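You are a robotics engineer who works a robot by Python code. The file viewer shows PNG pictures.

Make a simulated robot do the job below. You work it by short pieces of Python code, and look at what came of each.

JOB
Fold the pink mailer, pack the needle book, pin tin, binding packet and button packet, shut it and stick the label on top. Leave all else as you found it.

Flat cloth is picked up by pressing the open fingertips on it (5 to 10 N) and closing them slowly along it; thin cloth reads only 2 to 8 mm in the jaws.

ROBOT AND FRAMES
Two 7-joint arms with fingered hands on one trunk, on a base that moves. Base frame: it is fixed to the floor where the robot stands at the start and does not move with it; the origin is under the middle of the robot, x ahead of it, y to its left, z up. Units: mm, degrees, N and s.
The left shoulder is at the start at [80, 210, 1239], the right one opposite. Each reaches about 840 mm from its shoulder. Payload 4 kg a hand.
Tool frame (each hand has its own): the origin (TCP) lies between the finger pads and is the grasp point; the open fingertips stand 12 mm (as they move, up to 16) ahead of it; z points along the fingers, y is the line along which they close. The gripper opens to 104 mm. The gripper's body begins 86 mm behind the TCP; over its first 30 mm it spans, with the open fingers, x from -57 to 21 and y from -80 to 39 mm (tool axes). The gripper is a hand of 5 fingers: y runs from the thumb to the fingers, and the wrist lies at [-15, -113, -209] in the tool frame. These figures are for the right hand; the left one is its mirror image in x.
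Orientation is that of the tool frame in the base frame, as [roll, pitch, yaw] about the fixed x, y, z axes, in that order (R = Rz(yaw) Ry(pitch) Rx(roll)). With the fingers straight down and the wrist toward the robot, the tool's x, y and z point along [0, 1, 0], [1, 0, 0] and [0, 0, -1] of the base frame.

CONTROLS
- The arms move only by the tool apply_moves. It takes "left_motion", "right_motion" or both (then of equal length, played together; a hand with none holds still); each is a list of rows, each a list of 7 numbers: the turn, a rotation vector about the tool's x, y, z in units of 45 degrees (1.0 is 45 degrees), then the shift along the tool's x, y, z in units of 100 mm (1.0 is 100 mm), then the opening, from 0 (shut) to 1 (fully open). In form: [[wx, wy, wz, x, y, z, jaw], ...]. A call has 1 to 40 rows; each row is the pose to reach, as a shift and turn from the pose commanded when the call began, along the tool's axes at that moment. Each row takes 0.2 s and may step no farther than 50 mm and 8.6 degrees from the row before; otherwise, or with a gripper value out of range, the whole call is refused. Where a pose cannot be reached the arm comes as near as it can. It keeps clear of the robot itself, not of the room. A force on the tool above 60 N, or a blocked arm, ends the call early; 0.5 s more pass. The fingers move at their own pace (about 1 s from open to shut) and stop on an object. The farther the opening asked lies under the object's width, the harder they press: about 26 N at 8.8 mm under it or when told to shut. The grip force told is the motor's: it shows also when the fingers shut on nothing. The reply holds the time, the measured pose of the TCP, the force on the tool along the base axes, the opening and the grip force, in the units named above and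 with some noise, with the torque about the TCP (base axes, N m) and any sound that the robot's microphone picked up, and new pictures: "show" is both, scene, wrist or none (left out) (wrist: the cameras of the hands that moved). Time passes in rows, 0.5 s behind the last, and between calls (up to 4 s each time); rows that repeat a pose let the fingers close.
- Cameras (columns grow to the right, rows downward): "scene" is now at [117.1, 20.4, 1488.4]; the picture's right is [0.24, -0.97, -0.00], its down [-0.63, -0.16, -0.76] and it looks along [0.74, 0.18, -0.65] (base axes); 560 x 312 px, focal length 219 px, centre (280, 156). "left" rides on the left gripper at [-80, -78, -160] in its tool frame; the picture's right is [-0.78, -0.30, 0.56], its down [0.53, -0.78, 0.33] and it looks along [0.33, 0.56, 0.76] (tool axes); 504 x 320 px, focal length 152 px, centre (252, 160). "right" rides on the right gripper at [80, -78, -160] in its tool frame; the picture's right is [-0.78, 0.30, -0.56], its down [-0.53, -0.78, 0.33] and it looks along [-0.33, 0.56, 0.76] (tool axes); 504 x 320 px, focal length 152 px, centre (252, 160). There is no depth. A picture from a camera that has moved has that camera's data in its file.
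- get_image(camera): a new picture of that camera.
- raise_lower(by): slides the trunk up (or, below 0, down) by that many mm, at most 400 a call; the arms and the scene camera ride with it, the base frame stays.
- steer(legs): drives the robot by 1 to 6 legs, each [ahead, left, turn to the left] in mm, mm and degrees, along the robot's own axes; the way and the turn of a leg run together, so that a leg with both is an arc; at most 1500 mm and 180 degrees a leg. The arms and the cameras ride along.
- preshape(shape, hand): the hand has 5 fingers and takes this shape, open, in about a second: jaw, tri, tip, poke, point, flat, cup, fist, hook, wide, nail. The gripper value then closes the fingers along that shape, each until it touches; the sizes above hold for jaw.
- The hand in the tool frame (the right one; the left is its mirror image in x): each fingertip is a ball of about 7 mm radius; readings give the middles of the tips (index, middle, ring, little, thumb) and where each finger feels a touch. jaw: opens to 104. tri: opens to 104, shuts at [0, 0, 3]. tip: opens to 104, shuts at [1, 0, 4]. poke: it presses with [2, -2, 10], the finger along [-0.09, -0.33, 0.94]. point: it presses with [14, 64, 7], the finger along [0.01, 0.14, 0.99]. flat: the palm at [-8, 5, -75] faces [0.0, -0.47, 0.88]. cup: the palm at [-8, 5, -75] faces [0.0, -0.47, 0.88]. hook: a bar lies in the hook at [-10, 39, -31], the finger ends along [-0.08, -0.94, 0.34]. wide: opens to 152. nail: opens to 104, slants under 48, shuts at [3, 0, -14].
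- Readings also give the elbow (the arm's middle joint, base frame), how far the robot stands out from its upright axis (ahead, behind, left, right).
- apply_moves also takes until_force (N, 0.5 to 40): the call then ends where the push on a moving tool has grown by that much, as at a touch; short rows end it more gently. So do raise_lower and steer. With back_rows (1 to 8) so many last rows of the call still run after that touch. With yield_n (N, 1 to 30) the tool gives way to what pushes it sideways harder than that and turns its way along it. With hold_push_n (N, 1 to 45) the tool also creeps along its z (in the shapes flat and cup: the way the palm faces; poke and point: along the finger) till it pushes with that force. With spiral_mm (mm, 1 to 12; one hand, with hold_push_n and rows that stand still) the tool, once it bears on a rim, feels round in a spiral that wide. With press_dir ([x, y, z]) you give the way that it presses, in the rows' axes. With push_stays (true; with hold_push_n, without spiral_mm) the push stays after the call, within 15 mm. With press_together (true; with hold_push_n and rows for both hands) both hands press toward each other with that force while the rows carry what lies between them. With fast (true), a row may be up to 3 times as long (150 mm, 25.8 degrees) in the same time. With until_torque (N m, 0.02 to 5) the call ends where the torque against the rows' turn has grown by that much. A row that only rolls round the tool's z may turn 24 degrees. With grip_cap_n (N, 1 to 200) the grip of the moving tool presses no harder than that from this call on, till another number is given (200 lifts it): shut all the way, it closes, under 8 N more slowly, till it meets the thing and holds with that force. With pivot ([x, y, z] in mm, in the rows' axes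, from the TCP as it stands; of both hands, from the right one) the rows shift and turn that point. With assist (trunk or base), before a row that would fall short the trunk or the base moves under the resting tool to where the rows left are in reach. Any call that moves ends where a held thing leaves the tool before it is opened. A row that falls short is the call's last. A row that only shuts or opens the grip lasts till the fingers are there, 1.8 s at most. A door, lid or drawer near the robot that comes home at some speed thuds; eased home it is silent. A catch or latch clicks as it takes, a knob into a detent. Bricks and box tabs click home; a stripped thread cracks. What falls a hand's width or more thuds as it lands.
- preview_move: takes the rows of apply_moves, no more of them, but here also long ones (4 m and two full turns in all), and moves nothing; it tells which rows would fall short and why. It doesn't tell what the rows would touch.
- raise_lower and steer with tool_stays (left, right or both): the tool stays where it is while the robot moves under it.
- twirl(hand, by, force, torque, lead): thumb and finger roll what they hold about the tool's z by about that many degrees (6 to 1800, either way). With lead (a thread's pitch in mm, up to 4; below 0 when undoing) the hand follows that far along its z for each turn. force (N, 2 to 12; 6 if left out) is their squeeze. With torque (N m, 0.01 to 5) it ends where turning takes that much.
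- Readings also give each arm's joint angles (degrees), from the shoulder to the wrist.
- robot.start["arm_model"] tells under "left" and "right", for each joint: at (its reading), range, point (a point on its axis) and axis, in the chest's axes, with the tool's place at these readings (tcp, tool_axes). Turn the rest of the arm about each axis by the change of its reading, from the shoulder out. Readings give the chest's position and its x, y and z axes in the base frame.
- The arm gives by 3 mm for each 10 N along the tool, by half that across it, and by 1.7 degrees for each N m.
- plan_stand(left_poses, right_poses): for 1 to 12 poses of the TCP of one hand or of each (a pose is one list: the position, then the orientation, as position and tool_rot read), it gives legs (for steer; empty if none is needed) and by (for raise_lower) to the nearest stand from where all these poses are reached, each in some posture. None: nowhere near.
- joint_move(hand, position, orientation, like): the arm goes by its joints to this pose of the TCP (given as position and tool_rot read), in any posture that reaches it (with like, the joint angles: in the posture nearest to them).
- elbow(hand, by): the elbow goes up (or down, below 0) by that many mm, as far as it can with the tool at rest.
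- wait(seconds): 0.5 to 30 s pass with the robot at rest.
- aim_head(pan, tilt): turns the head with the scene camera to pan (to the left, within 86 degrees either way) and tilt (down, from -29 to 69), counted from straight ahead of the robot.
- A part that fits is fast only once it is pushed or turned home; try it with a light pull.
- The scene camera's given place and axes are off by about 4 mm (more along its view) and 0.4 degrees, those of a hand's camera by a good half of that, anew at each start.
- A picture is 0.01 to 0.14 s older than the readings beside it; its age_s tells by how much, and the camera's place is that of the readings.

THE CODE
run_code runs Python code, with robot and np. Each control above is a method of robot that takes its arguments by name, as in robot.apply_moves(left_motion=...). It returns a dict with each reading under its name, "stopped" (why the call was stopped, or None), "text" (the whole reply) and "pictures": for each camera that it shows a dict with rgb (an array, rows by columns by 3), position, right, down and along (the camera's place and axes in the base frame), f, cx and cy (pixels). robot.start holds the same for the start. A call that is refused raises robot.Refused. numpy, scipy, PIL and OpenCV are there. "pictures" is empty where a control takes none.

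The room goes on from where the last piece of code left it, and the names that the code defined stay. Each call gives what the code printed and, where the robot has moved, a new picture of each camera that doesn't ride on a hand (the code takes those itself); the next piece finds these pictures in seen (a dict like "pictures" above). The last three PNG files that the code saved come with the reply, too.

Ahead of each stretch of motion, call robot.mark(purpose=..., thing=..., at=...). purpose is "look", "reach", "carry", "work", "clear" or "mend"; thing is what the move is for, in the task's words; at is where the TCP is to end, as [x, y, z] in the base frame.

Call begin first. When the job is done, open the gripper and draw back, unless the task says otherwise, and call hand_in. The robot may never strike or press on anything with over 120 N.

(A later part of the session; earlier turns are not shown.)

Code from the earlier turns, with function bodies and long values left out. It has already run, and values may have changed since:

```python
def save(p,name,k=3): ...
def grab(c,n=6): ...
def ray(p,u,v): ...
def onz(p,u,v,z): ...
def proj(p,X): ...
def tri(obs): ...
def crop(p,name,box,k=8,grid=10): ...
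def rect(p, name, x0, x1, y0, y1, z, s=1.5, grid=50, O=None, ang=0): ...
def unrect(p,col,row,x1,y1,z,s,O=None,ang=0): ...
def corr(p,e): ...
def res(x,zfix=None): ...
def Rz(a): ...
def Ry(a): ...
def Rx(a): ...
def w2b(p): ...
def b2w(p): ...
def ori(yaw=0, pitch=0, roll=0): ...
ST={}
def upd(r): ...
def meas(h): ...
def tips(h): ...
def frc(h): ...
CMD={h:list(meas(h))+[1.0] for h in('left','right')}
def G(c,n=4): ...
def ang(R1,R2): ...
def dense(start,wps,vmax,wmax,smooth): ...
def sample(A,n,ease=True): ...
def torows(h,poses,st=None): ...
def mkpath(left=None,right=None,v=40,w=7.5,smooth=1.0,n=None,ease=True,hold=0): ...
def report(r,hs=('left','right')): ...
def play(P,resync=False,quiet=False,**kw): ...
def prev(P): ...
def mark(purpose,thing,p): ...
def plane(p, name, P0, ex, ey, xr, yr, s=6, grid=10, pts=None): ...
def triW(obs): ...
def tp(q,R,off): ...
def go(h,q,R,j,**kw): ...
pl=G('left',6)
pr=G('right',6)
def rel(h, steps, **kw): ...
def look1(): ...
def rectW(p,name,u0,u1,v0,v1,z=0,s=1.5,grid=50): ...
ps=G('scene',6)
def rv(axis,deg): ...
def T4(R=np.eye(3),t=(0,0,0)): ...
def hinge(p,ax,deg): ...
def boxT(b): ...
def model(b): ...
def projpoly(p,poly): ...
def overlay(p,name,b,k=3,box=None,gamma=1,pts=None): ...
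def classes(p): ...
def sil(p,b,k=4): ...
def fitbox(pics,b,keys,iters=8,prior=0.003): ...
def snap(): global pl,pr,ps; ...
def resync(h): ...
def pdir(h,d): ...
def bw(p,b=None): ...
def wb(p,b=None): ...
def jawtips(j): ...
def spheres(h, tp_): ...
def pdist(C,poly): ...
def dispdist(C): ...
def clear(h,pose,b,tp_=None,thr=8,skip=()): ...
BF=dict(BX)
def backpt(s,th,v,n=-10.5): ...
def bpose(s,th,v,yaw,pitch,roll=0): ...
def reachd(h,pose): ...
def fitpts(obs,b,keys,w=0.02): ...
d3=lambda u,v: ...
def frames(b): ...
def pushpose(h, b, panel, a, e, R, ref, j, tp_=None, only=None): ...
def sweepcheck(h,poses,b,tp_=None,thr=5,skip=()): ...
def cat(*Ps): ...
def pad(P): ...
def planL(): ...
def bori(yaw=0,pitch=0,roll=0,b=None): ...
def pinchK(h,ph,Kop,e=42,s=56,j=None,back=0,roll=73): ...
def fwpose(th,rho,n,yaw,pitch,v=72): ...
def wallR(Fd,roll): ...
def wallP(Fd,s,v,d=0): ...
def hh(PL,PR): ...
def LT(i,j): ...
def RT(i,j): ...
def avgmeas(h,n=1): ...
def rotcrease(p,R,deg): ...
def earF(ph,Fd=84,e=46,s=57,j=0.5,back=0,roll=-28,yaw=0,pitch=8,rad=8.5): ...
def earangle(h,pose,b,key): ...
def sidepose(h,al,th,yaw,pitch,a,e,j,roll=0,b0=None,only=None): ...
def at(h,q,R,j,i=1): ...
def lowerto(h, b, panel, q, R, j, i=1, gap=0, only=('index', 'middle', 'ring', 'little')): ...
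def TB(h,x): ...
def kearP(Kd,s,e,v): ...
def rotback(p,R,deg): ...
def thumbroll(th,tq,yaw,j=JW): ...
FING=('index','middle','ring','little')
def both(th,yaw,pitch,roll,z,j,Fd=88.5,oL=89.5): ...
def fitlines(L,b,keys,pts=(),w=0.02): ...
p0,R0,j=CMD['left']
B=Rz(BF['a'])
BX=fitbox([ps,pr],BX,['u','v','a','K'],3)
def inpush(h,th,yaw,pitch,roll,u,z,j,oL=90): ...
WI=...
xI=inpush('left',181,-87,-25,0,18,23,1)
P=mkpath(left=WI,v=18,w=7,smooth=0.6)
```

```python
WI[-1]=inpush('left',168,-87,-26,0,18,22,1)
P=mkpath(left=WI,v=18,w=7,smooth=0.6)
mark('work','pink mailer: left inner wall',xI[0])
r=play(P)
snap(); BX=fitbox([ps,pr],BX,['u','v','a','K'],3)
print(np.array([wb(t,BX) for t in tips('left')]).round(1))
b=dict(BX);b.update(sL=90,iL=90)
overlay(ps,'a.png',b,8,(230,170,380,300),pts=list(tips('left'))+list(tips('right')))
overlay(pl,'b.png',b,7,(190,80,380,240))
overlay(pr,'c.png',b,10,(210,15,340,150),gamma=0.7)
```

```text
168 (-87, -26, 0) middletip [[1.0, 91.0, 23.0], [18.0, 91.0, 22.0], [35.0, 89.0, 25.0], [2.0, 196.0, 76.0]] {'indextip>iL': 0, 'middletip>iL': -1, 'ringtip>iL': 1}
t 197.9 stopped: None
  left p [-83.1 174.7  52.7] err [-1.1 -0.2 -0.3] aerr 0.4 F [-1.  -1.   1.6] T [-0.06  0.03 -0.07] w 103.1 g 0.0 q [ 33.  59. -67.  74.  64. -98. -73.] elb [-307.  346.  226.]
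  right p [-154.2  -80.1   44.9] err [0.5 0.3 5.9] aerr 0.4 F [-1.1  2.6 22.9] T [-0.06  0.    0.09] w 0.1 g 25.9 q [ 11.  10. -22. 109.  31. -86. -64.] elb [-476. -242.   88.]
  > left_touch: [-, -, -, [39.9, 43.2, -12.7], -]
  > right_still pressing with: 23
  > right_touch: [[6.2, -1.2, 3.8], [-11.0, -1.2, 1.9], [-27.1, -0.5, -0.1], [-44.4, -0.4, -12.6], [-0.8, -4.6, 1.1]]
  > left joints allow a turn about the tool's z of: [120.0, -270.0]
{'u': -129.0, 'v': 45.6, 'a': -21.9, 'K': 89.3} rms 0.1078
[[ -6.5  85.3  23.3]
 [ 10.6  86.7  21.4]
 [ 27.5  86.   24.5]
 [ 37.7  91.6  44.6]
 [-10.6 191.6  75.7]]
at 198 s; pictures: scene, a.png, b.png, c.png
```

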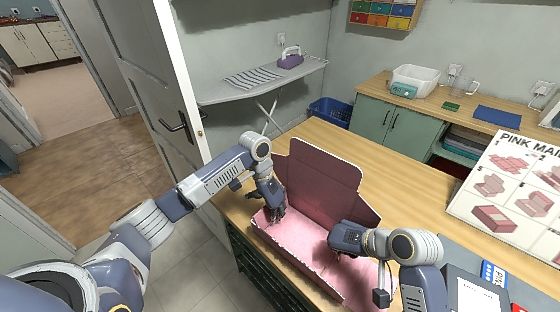

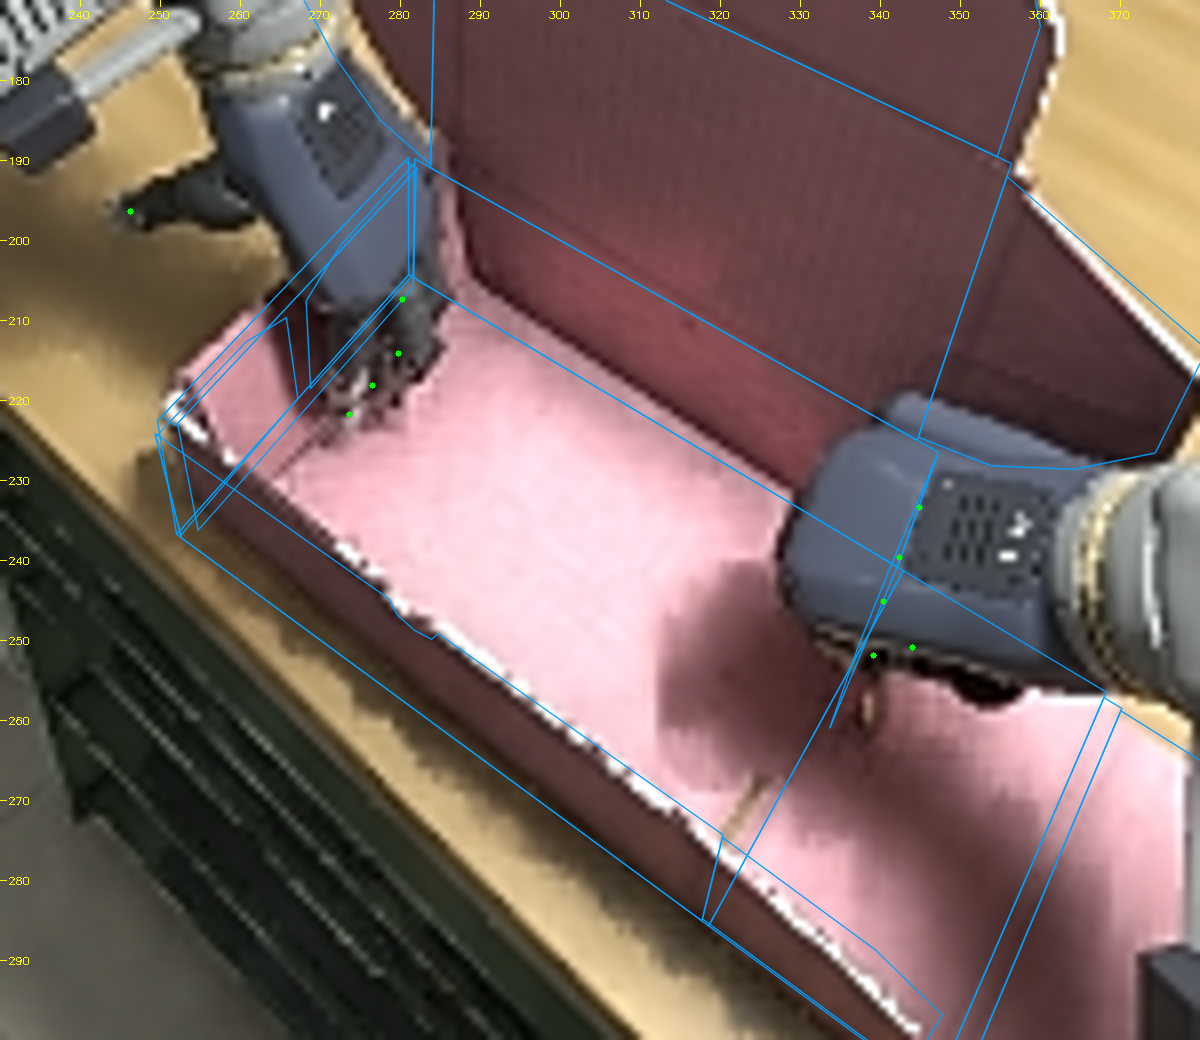

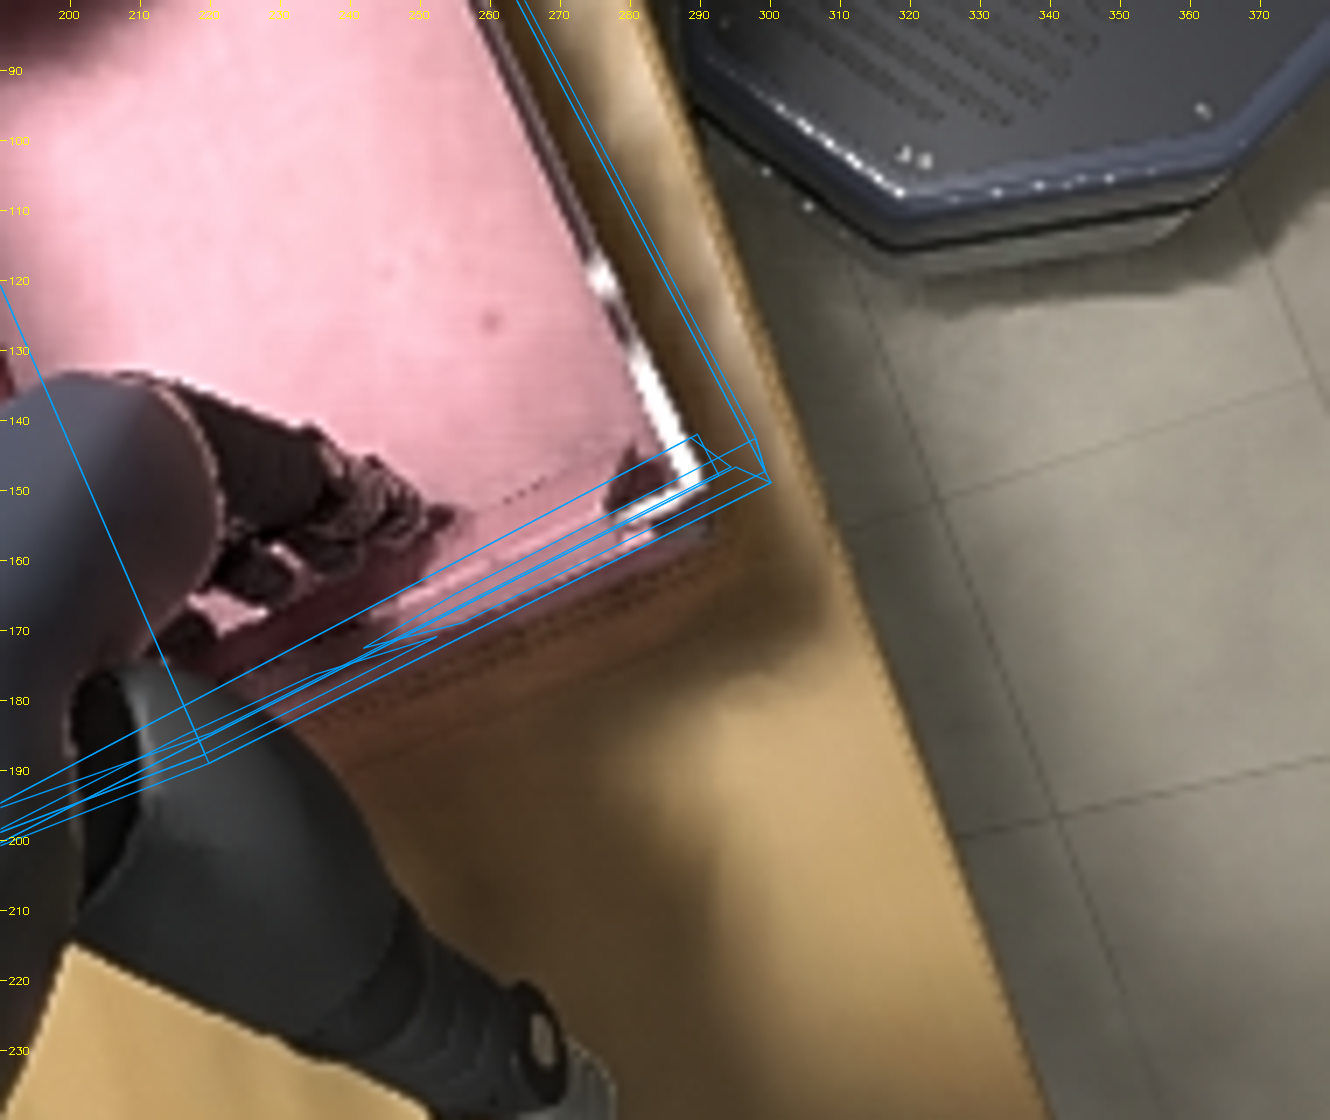

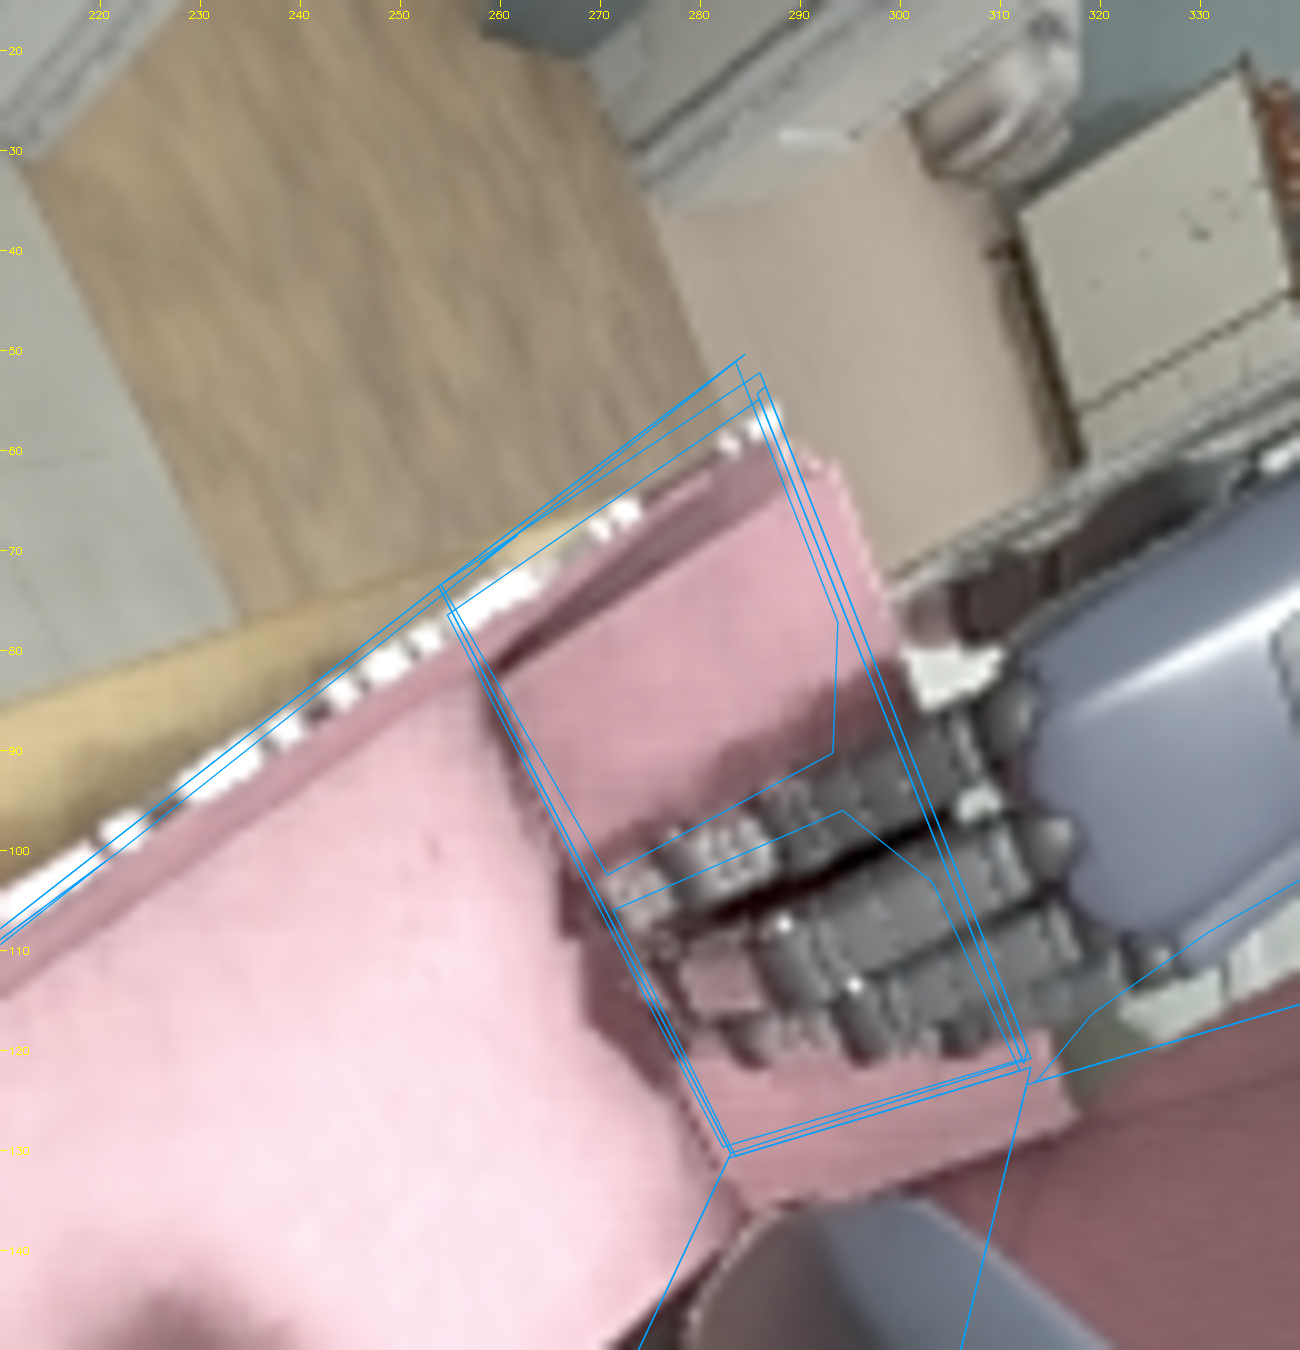

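```python
b=dict(BX); b.update(u=-121,v=41,a=-25,K=90.5,F=84,sL=82,iL=85)
b=fitbox([ps],b,['u','v','a','K','F'],4)
L=[(ps,'front',2,8,[(274,239),(298,257.8),(312,269.5),(321,277)]),(ps,'back',0,3,[(291,207),(328,231)])]
pts=[(pl,'front',2,(290.5,149.5)),(pl,'oL',3,(284,156.5)),(pl,'oL',0,(291.5,156.5)),(pr,'front',2,(287.5,56)),(pr,'iL',0,(292.5,62)),(pr,'iL',3,(259.5,82.5)),(pr,'iL',1,(317.5,126.5)),(ps,'iL',2,(288.8,204.5)),(ps,'front',2,(251.3,221.3))]
b=fitlines(L,b,['u','v','a','F','oL','iL'],pts)
BX=b
print(np.array([wb(t,BX) for t in tips('left')]).round(1)); print(np.array([wb(t,BX) for t in tips('right')]).round(1)); print(ST['left_fingertips'])
overlay(ps,'a.png',b,5,(200,110,430,312),pts=list(tips('left'))+list(tips('right')))
overlay(pl,'b.png',b,3)
overlay(pr,'c.png',b,3,gamma=0.8)
```

```text
{'u': -116.7, 'v': 40.5, 'a': -26.5, 'K': 91.1, 'F': 82.9} rms 0.0780
{'u': -122.1, 'v': 41.4, 'a': -25.1, 'F': 83.6, 'oL': 89.0, 'iL': 92.1} res [ 0.4  0.5 -0.1 -0.4  0.4  0.1 -0.4  0.6 -0.7  0.8  0.2 -1.4 -0.7 -0.4
 -2.6 -0.2 -2.   0.4 -3.1  0.2 -1.9  0.4 -0.5 -0.1]
[[-19.2  85.8  23.3]
 [ -2.3  88.1  21.4]
 [ 14.7  88.4  24.5]
 [ 24.5  94.4  44.6]
 [-29.2 191.6  75.7]]
[[  17.1 -122.8   38.3]
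 [  33.3 -116.7   44.6]
 [  47.  -114.3   52. ]
 [  59.2 -112.8   67.3]
 [  25.6 -132.1   42.6]]
[[-5.9, 58.3, 2.6], [11.2, 59.4, 4.0], [28.0, 60.1, 0.1], [38.5, 47.2, -16.1], [0.3, -60.1, 2.2]]
at 198 s; pictures: a.png, b.png, c.png
```

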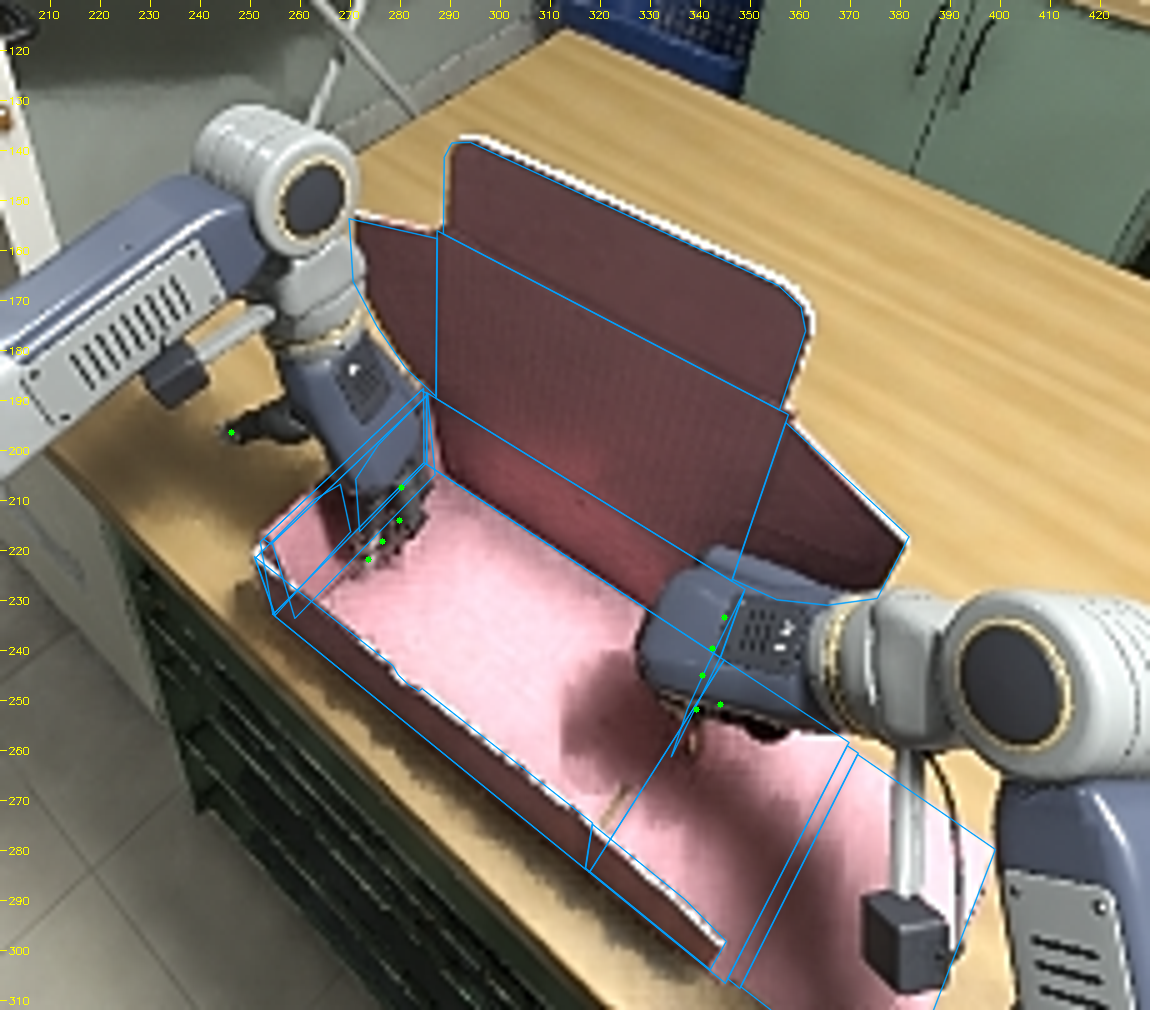

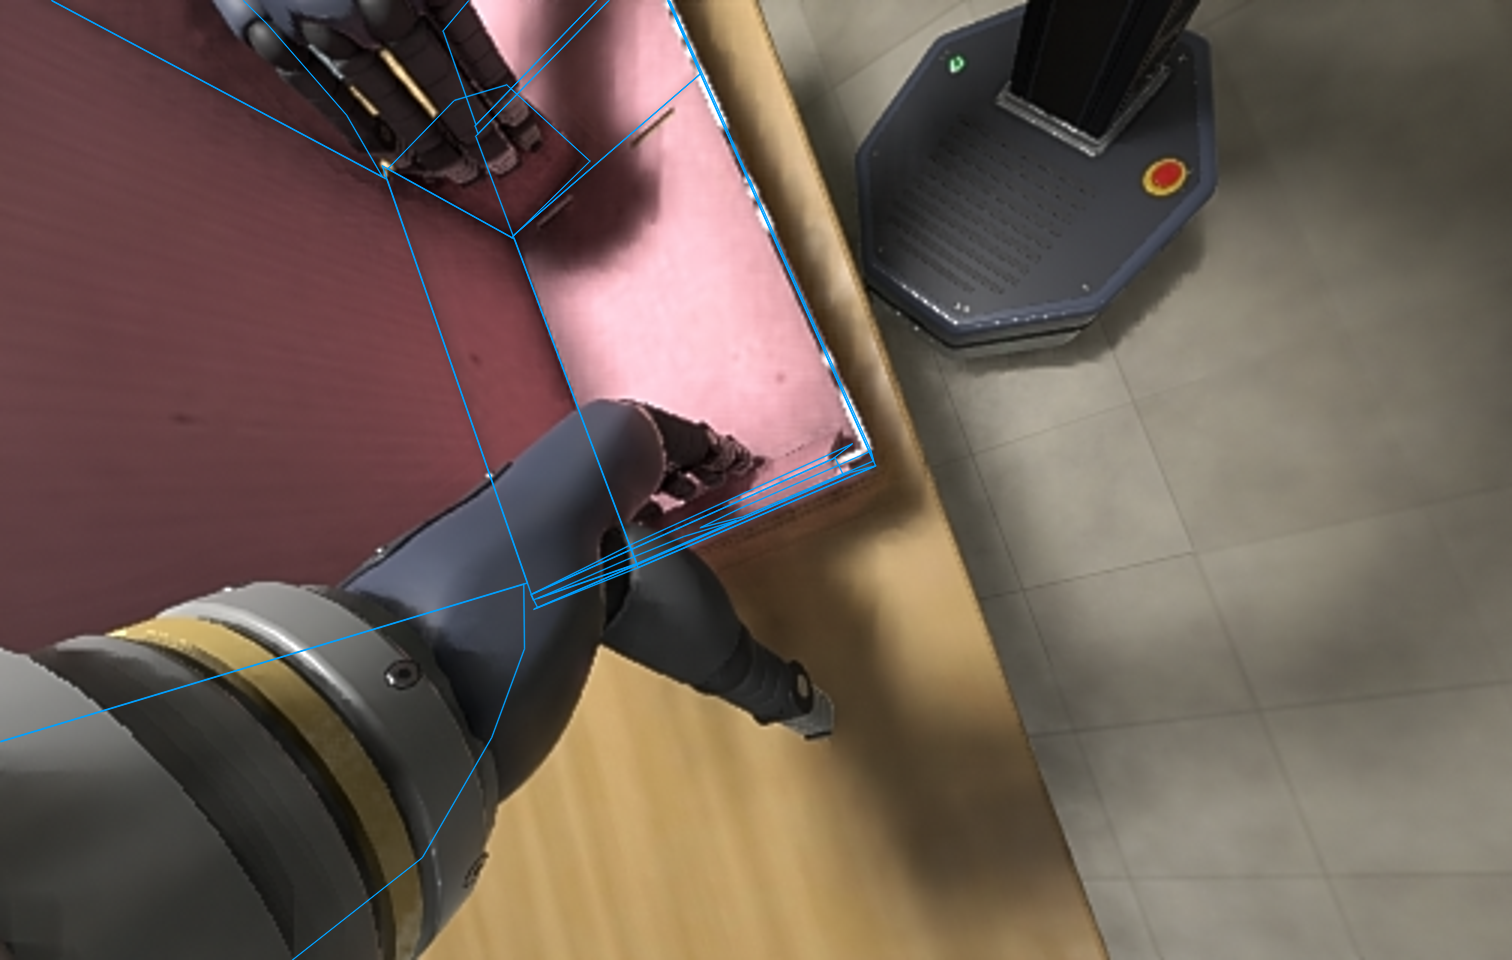

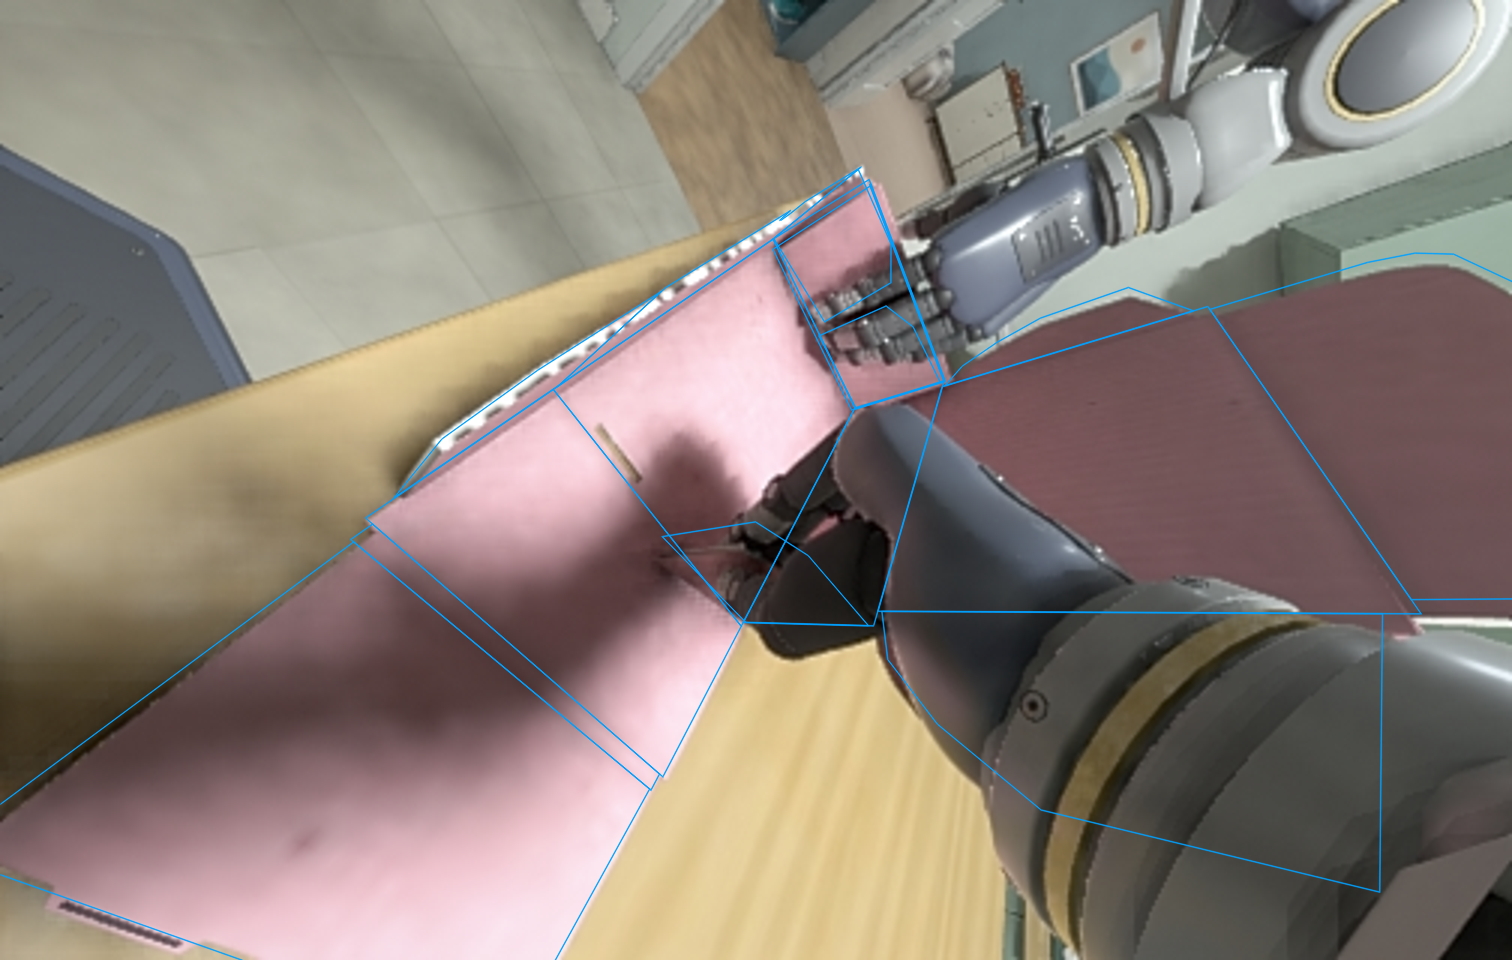

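```python
BX.update(u=-119.8,v=41,a=-25.7,F=83.3,K=91,oL=89,sL=72,iL=94); BF.update(u=-119.8,v=41,a=-25.7)
print(TB('left',CMD['left']).round())
WJ=[at('left',[-3,94,22],bori(-86,-27),1.0),at('left',[-4,101,22],bori(-89,-28),1.0),at('left',[-5,108,22],bori(-89,-28),1.0)]
P=mkpath(left=WJ,v=6,w=4,smooth=0.5,hold=1)
r=play(P,until_force=13)
snap()
b=dict(BX);b.update(sL=90,iL=90,oL=90)
b=fitbox([ps],b,['u','v','a','K','F'],3)
print(np.array([wb(t,b) for t in tips('left')]).round(1))
overlay(ps,'a.png',b,8,(230,170,380,300),pts=list(tips('left'))+list(tips('right')))
overlay(pl,'b.png',None,12,(200,115,320,200))
overlay(pr,'c.png',b,10,(220,35,340,150),gamma=0.7)
```

```text
[[-22.  86.  23.]
 [ -5.  88.  22.]
 [ 12.  88.  25.]
 [ 28.  85.  44.]
 [-33. 190.  76.]]
t 199.8 stopped: None
  left p [-68.2 187.3  54.2] err [-1.7 -3.4 -0.5] aerr 0.4 F [-2.3 -9.3 -0.4] T [-0.19  0.06 -0.05] w 103.7 g 0.0 q [ 32.  61. -68.  71.  64. -98. -83.] elb [-299.  348.  235.]
  right p [-154.8  -81.1   44.7] err [-0.2 -0.7  5.7] aerr 0.4 F [-2.4  2.5 21.1] T [-0.1  -0.02  0.16] w 0.1 g 26.3 q [ 11.  10. -22. 109.  31. -86. -64.] elb [-476. -242.   88.]
  > left_touch: [[-5.7, 47.8, -8.5], [11.2, 56.3, 6.3], [26.8, 53.6, 4.3], [40.9, 44.6, -14.5], -]
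  > right_still pressing with: 23
  > right_touch: [[6.4, 0.0, 3.4], [-11.1, -0.6, 2.1], [-26.4, -0.7, 0.0], [-43.4, -0.8, -11.5], [-1.1, -4.3, 0.9]]
  > left joints allow a turn about the tool's z of: [110.0, -280.0]
{'u': -115.0, 'v': 39.7, 'a': -27.5, 'K': 91.0, 'F': 80.7} rms 0.0780
[[-28.9 101.6  22.5]
 [-12.5 101.9  20.9]
 [  3.1 101.8  23.4]
 [ 17.3 104.8  43.9]
 [-28.9 206.8  78.7]]
at 200 s; pictures: scene, a.png, b.png, c.png
```

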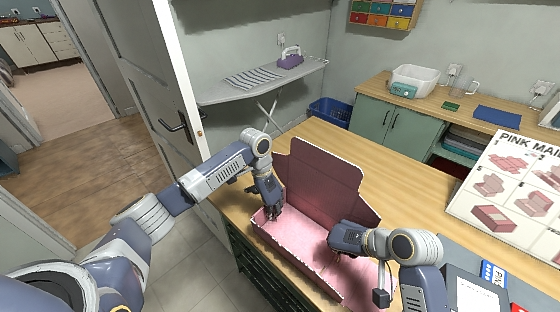

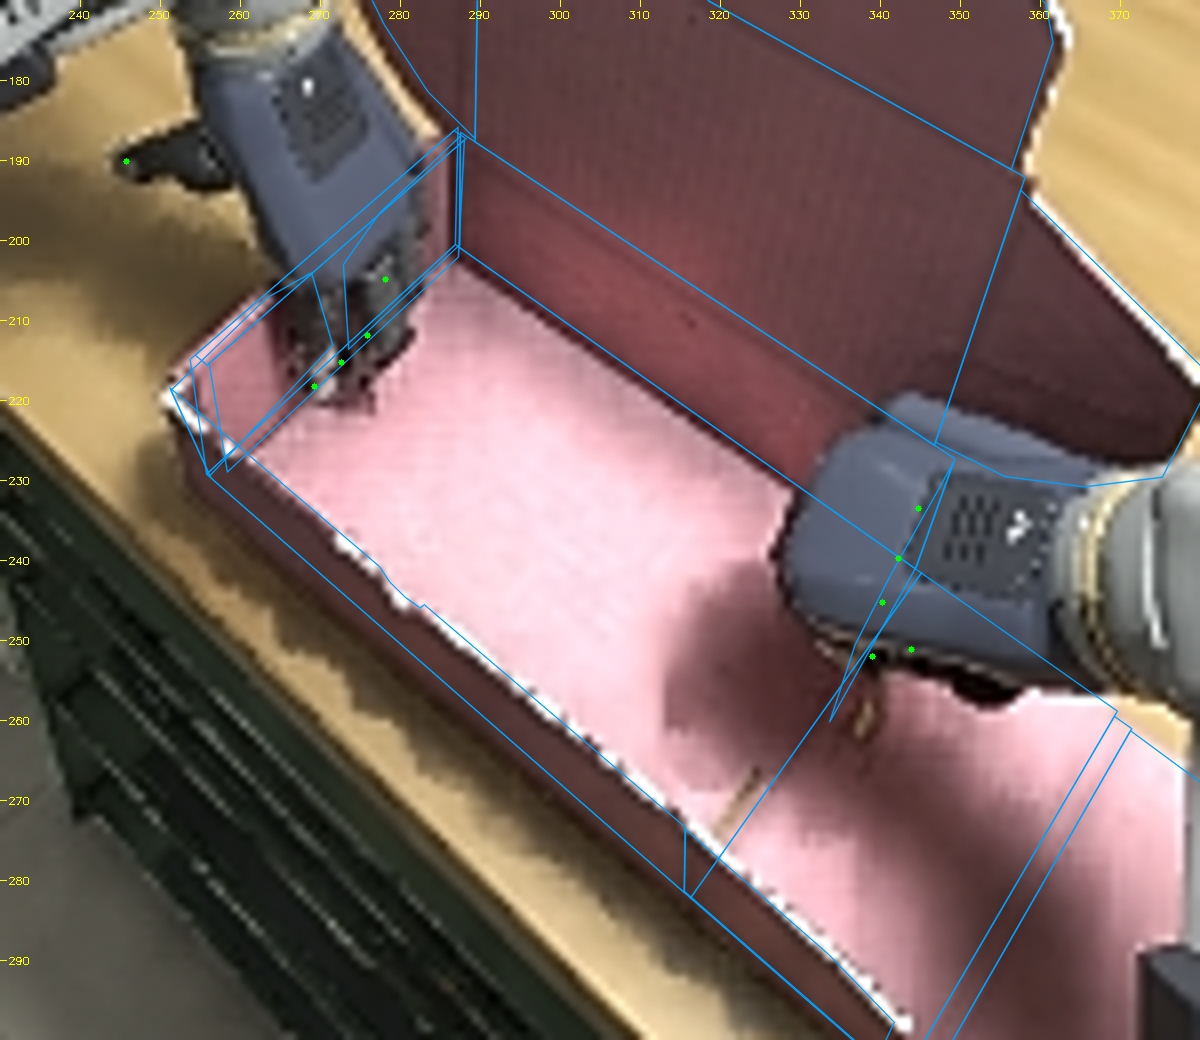

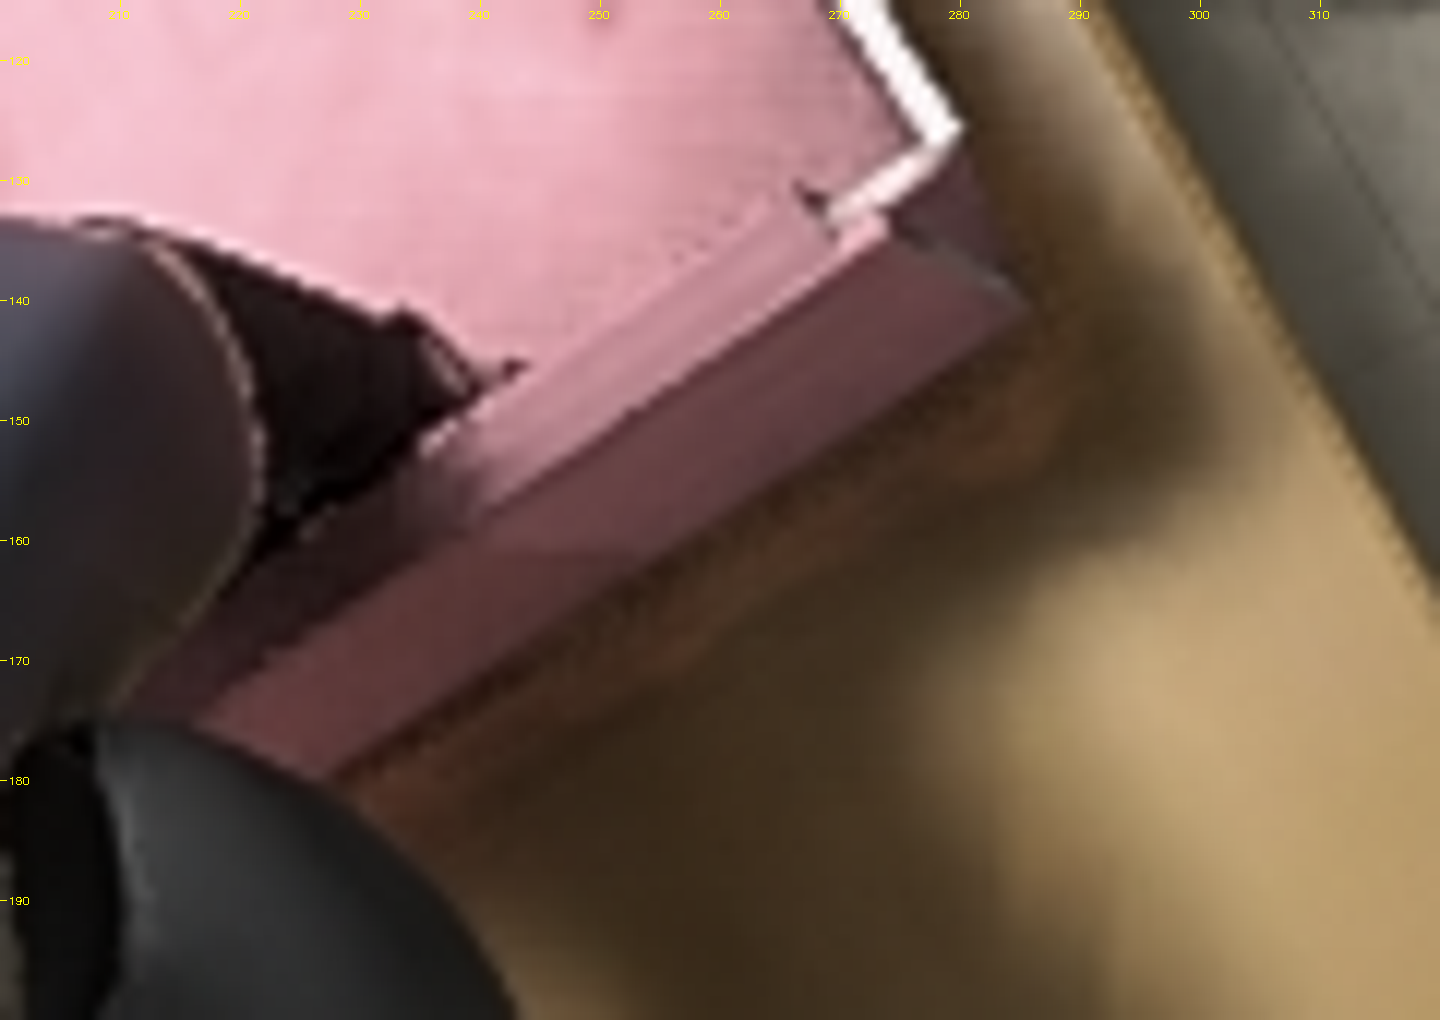

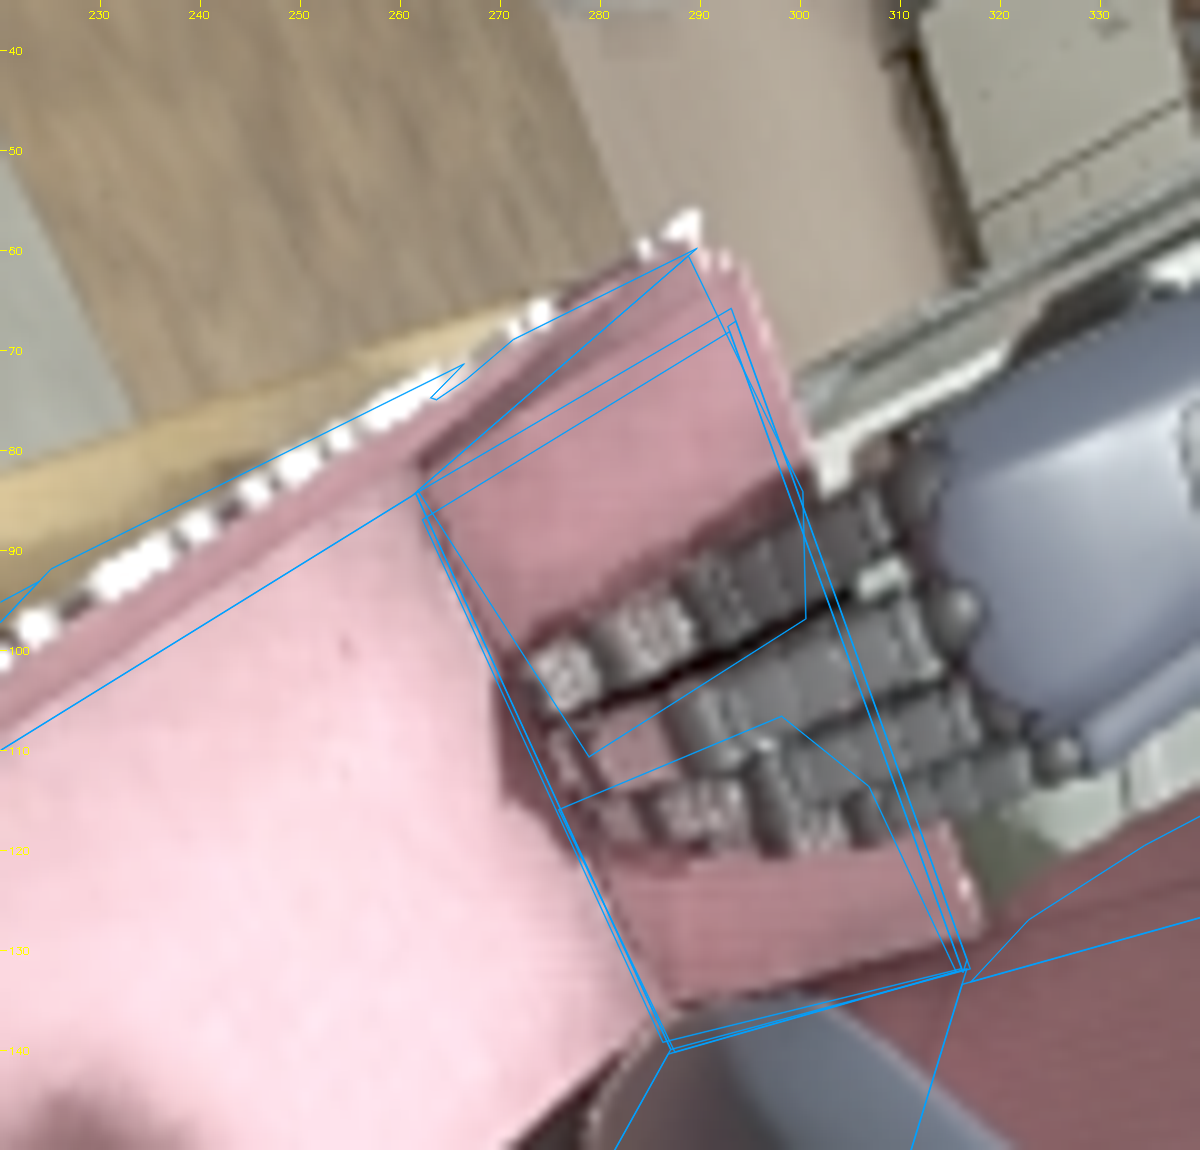

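```python
L=[(ps,'front',2,8,[(273,237.8),(296,256),(310,268.5),(319,276)]),(ps,'back',0,3,[(288,203.3),(328,231)]),(ps,'front',0,1,[(265,239.5),(290,260.5),(315,282)])]
pts=[(pl,'front',2,(279.3,126)),(pl,'oL',3,(273.5,133.7)),(pl,'oL',0,(285,140)),(pr,'front',2,(289.3,57)),(pr,'iL',3,(262.5,81.7)),(pr,'iL',1,(318,128)),(pr,'iL',2,(287,135.5)),(ps,'front',2,(250.7,219.8))]
b=dict(BX); b.update(u=-117,v=42,a=-27,sL=70,iL=110,oL=90)
b=fitlines(L,b,['u','v','a','F','oL','sL','iL'],pts)
BX=b; BF.update(u=b['u'],v=b['v'],a=b['a'])
print(np.array([wb(t,BF) for t in tips('left')]).round(1))
xl=[CMD['left'][0]+Rz(BF['a'])@np.array([6,0,-10.]),CMD['left'][1],1.0]
def corner(yaw,pitch,roll,j,zi=97,ui=-60,vi=113.5):
    x=at('right',[ui,vi,zi],bori(yaw,pitch,roll),j,0); print((yaw,pitch,roll,j),TB('right',x).round().tolist(),clear('right',x,BX,thr=8),'reach %.0f'%reachd('right',x)); hh([xl],[x]); return x
for a_ in((20,40,25,.35),(30,42,20,.4),(25,45,30,.4)):
    x=corner(*a_); robot_prev=robot.preview_move(right_motion=torows('right',[[CMD['right'][0]+[0,0,70],CMD['right'][1],.4],list(x)])); print(robot_prev['text'][:300])
```

```text
{'u': -121.0, 'v': 40.8, 'a': -25.6, 'F': 83.3, 'oL': 90.7, 'sL': 39.4, 'iL': 141.4} res [ 0.5  0.7 -0.3 -0.6 -0.7  0.1 -1.  -0.8 -0.1 -0.   1.7 -1.1  0.4 -0.9
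 -0.5 -1.2 -0.3 -0.5  0.2 -0.8 -0.7 -0.1 -0.6  0.   0.8]
[[-19.7 104.1  22.5]
 [ -3.3 103.9  20.9]
 [ 12.3 103.3  23.4]
 [ 26.6 105.8  43.9]
 [-16.3 209.2  78.7]]
(20, 40, 25, 0.35) [[-60.0, 113.0, 97.0], [-54.0, 99.0, 90.0], [-50.0, 83.0, 86.0], [-53.0, 63.0, 90.0], [-100.0, 108.0, 66.0]] {'thumbtip>front': 6, 'thumbtip>eFL': 7, 'indextip>sL': 6, 'middletip>sL': 6, 'indextip>iL': 6, 'middletip>iL': 6} reach 458
hand to hand (17, 0, 'palm', 'middle')
every row is in reach
right fingertips at the last pose, as now bent (base frame): [[547.0, 495.0, 930.0], [557.0, 482.0, 925.0], [565.0, 469.0, 920.0], [570.0, 449.0, 921.0], [541.0, 486.0, 923.0]]
(30, 42, 20, 0.4) [[-60.0, 113.0, 97.0], [-52.0, 100.0, 91.0], [-45.0, 85.0, 89.0], [-45.0, 64.0, 94.0], [-100.0, 98.0, 61.0]] {'thumbtip>front': 6, 'indextip>sL': 6, 'middletip>sL': 6, 'indextip>iL': 6, 'middletip>iL': 6} reach 435
hand to hand (14, 0, 'palm', 'middletip')
every row is in reach
right fingertips at the last pose, as now bent (base frame): [[547.0, 491.0, 927.0], [560.0, 480.0, 924.0], [570.0, 468.0, 920.0], [578.0, 449.0, 922.0], [544.0, 480.0, 920.0]]
(25, 45, 30, 0.4) [[-60.0, 113.0, 97.0], [-53.0, 100.0, 88.0], [-48.0, 85.0, 83.0], [-50.0, 64.0, 85.0], [-102.0, 109.0, 60.0]] {'indextip>sL': 6, 'middletip>sL': 5, 'indextip>iL': 6, 'middletip>iL': 5} reach 459
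hand to hand (17, 0, 'palm', 'middletip')
every row is in reach
right fingertips at the last pose, as now bent (base frame): [[545.0, 496.0, 928.0], [556.0, 484.0, 922.0], [565.0, 472.0, 915.0], [570.0, 452.0, 913.0], [540.0, 487.0, 919.0]]
at 200 s; pictures: scene
```

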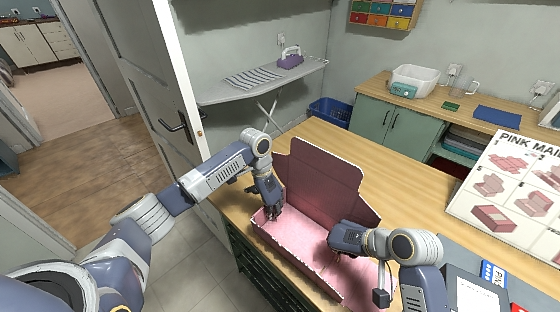

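```python
p0,R0,j=CMD['left']
mark('work','pink mailer: hold the inner wall and the floor',p0+[0,0,-11])
r=play({'left':[[p0+[0,0,-d],R0,j] for d in(3,7,10,12,13,13)]},hold_push_n=18,press_dir=pdir('left',[0,0,-1]),push_stays=True)
print(np.array([wb(t,BF) for t in tips('left')]).round(1))
snap()
overlay(pr,'c.png',BX,10,(220,35,340,150),gamma=0.7)
overlay(pl,'b.png',BX,12,(200,115,320,200))
```

```text
t 201.5 stopped: None
  left p [-68.7 184.7  38.8] err [-1.2 -2.3  6. ] aerr 0.0 F [-3.6 -6.9 20.6] T [-1.12  0.36 -0.15] w 101.4 g 0.0 q [ 32.  59. -68.  69.  64. -96. -85.] elb [-303.  343.  228.]
  right p [-154.9  -80.9   44.9] err [-0.2 -0.5  5.9] aerr 0.2 F [ 1.8  3.6 20.7] T [-0.18 -0.01  0.24] w 0.1 g 26.0 q [ 11.  10. -22. 109.  31. -86. -65.] elb [-475. -240.   86.]
  > left_still pressing with: 18
  > left_touch: [[-6.0, 50.5, 5.5], [7.7, 56.9, 10.3], -, [39.9, 42.4, -12.7], -]
  > right_still pressing with: 23
  > right_touch: [[6.4, -1.8, 3.8], [-11.1, -1.3, 1.8], [-28.1, -0.6, 0.2], [-44.3, -0.2, -11.6], [-0.5, -4.1, 1.3]]
  > left joints allow a turn about the tool's z of: [110.0, -280.0]
[[-20.7 103.2   9.9]
 [ -3.6 103.6   8.8]
 [ 12.7  99.7  11.5]
 [ 25.5 105.7  31. ]
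 [-15.9 206.4  62.2]]
at 202 s; pictures: scene, c.png, b.png
```

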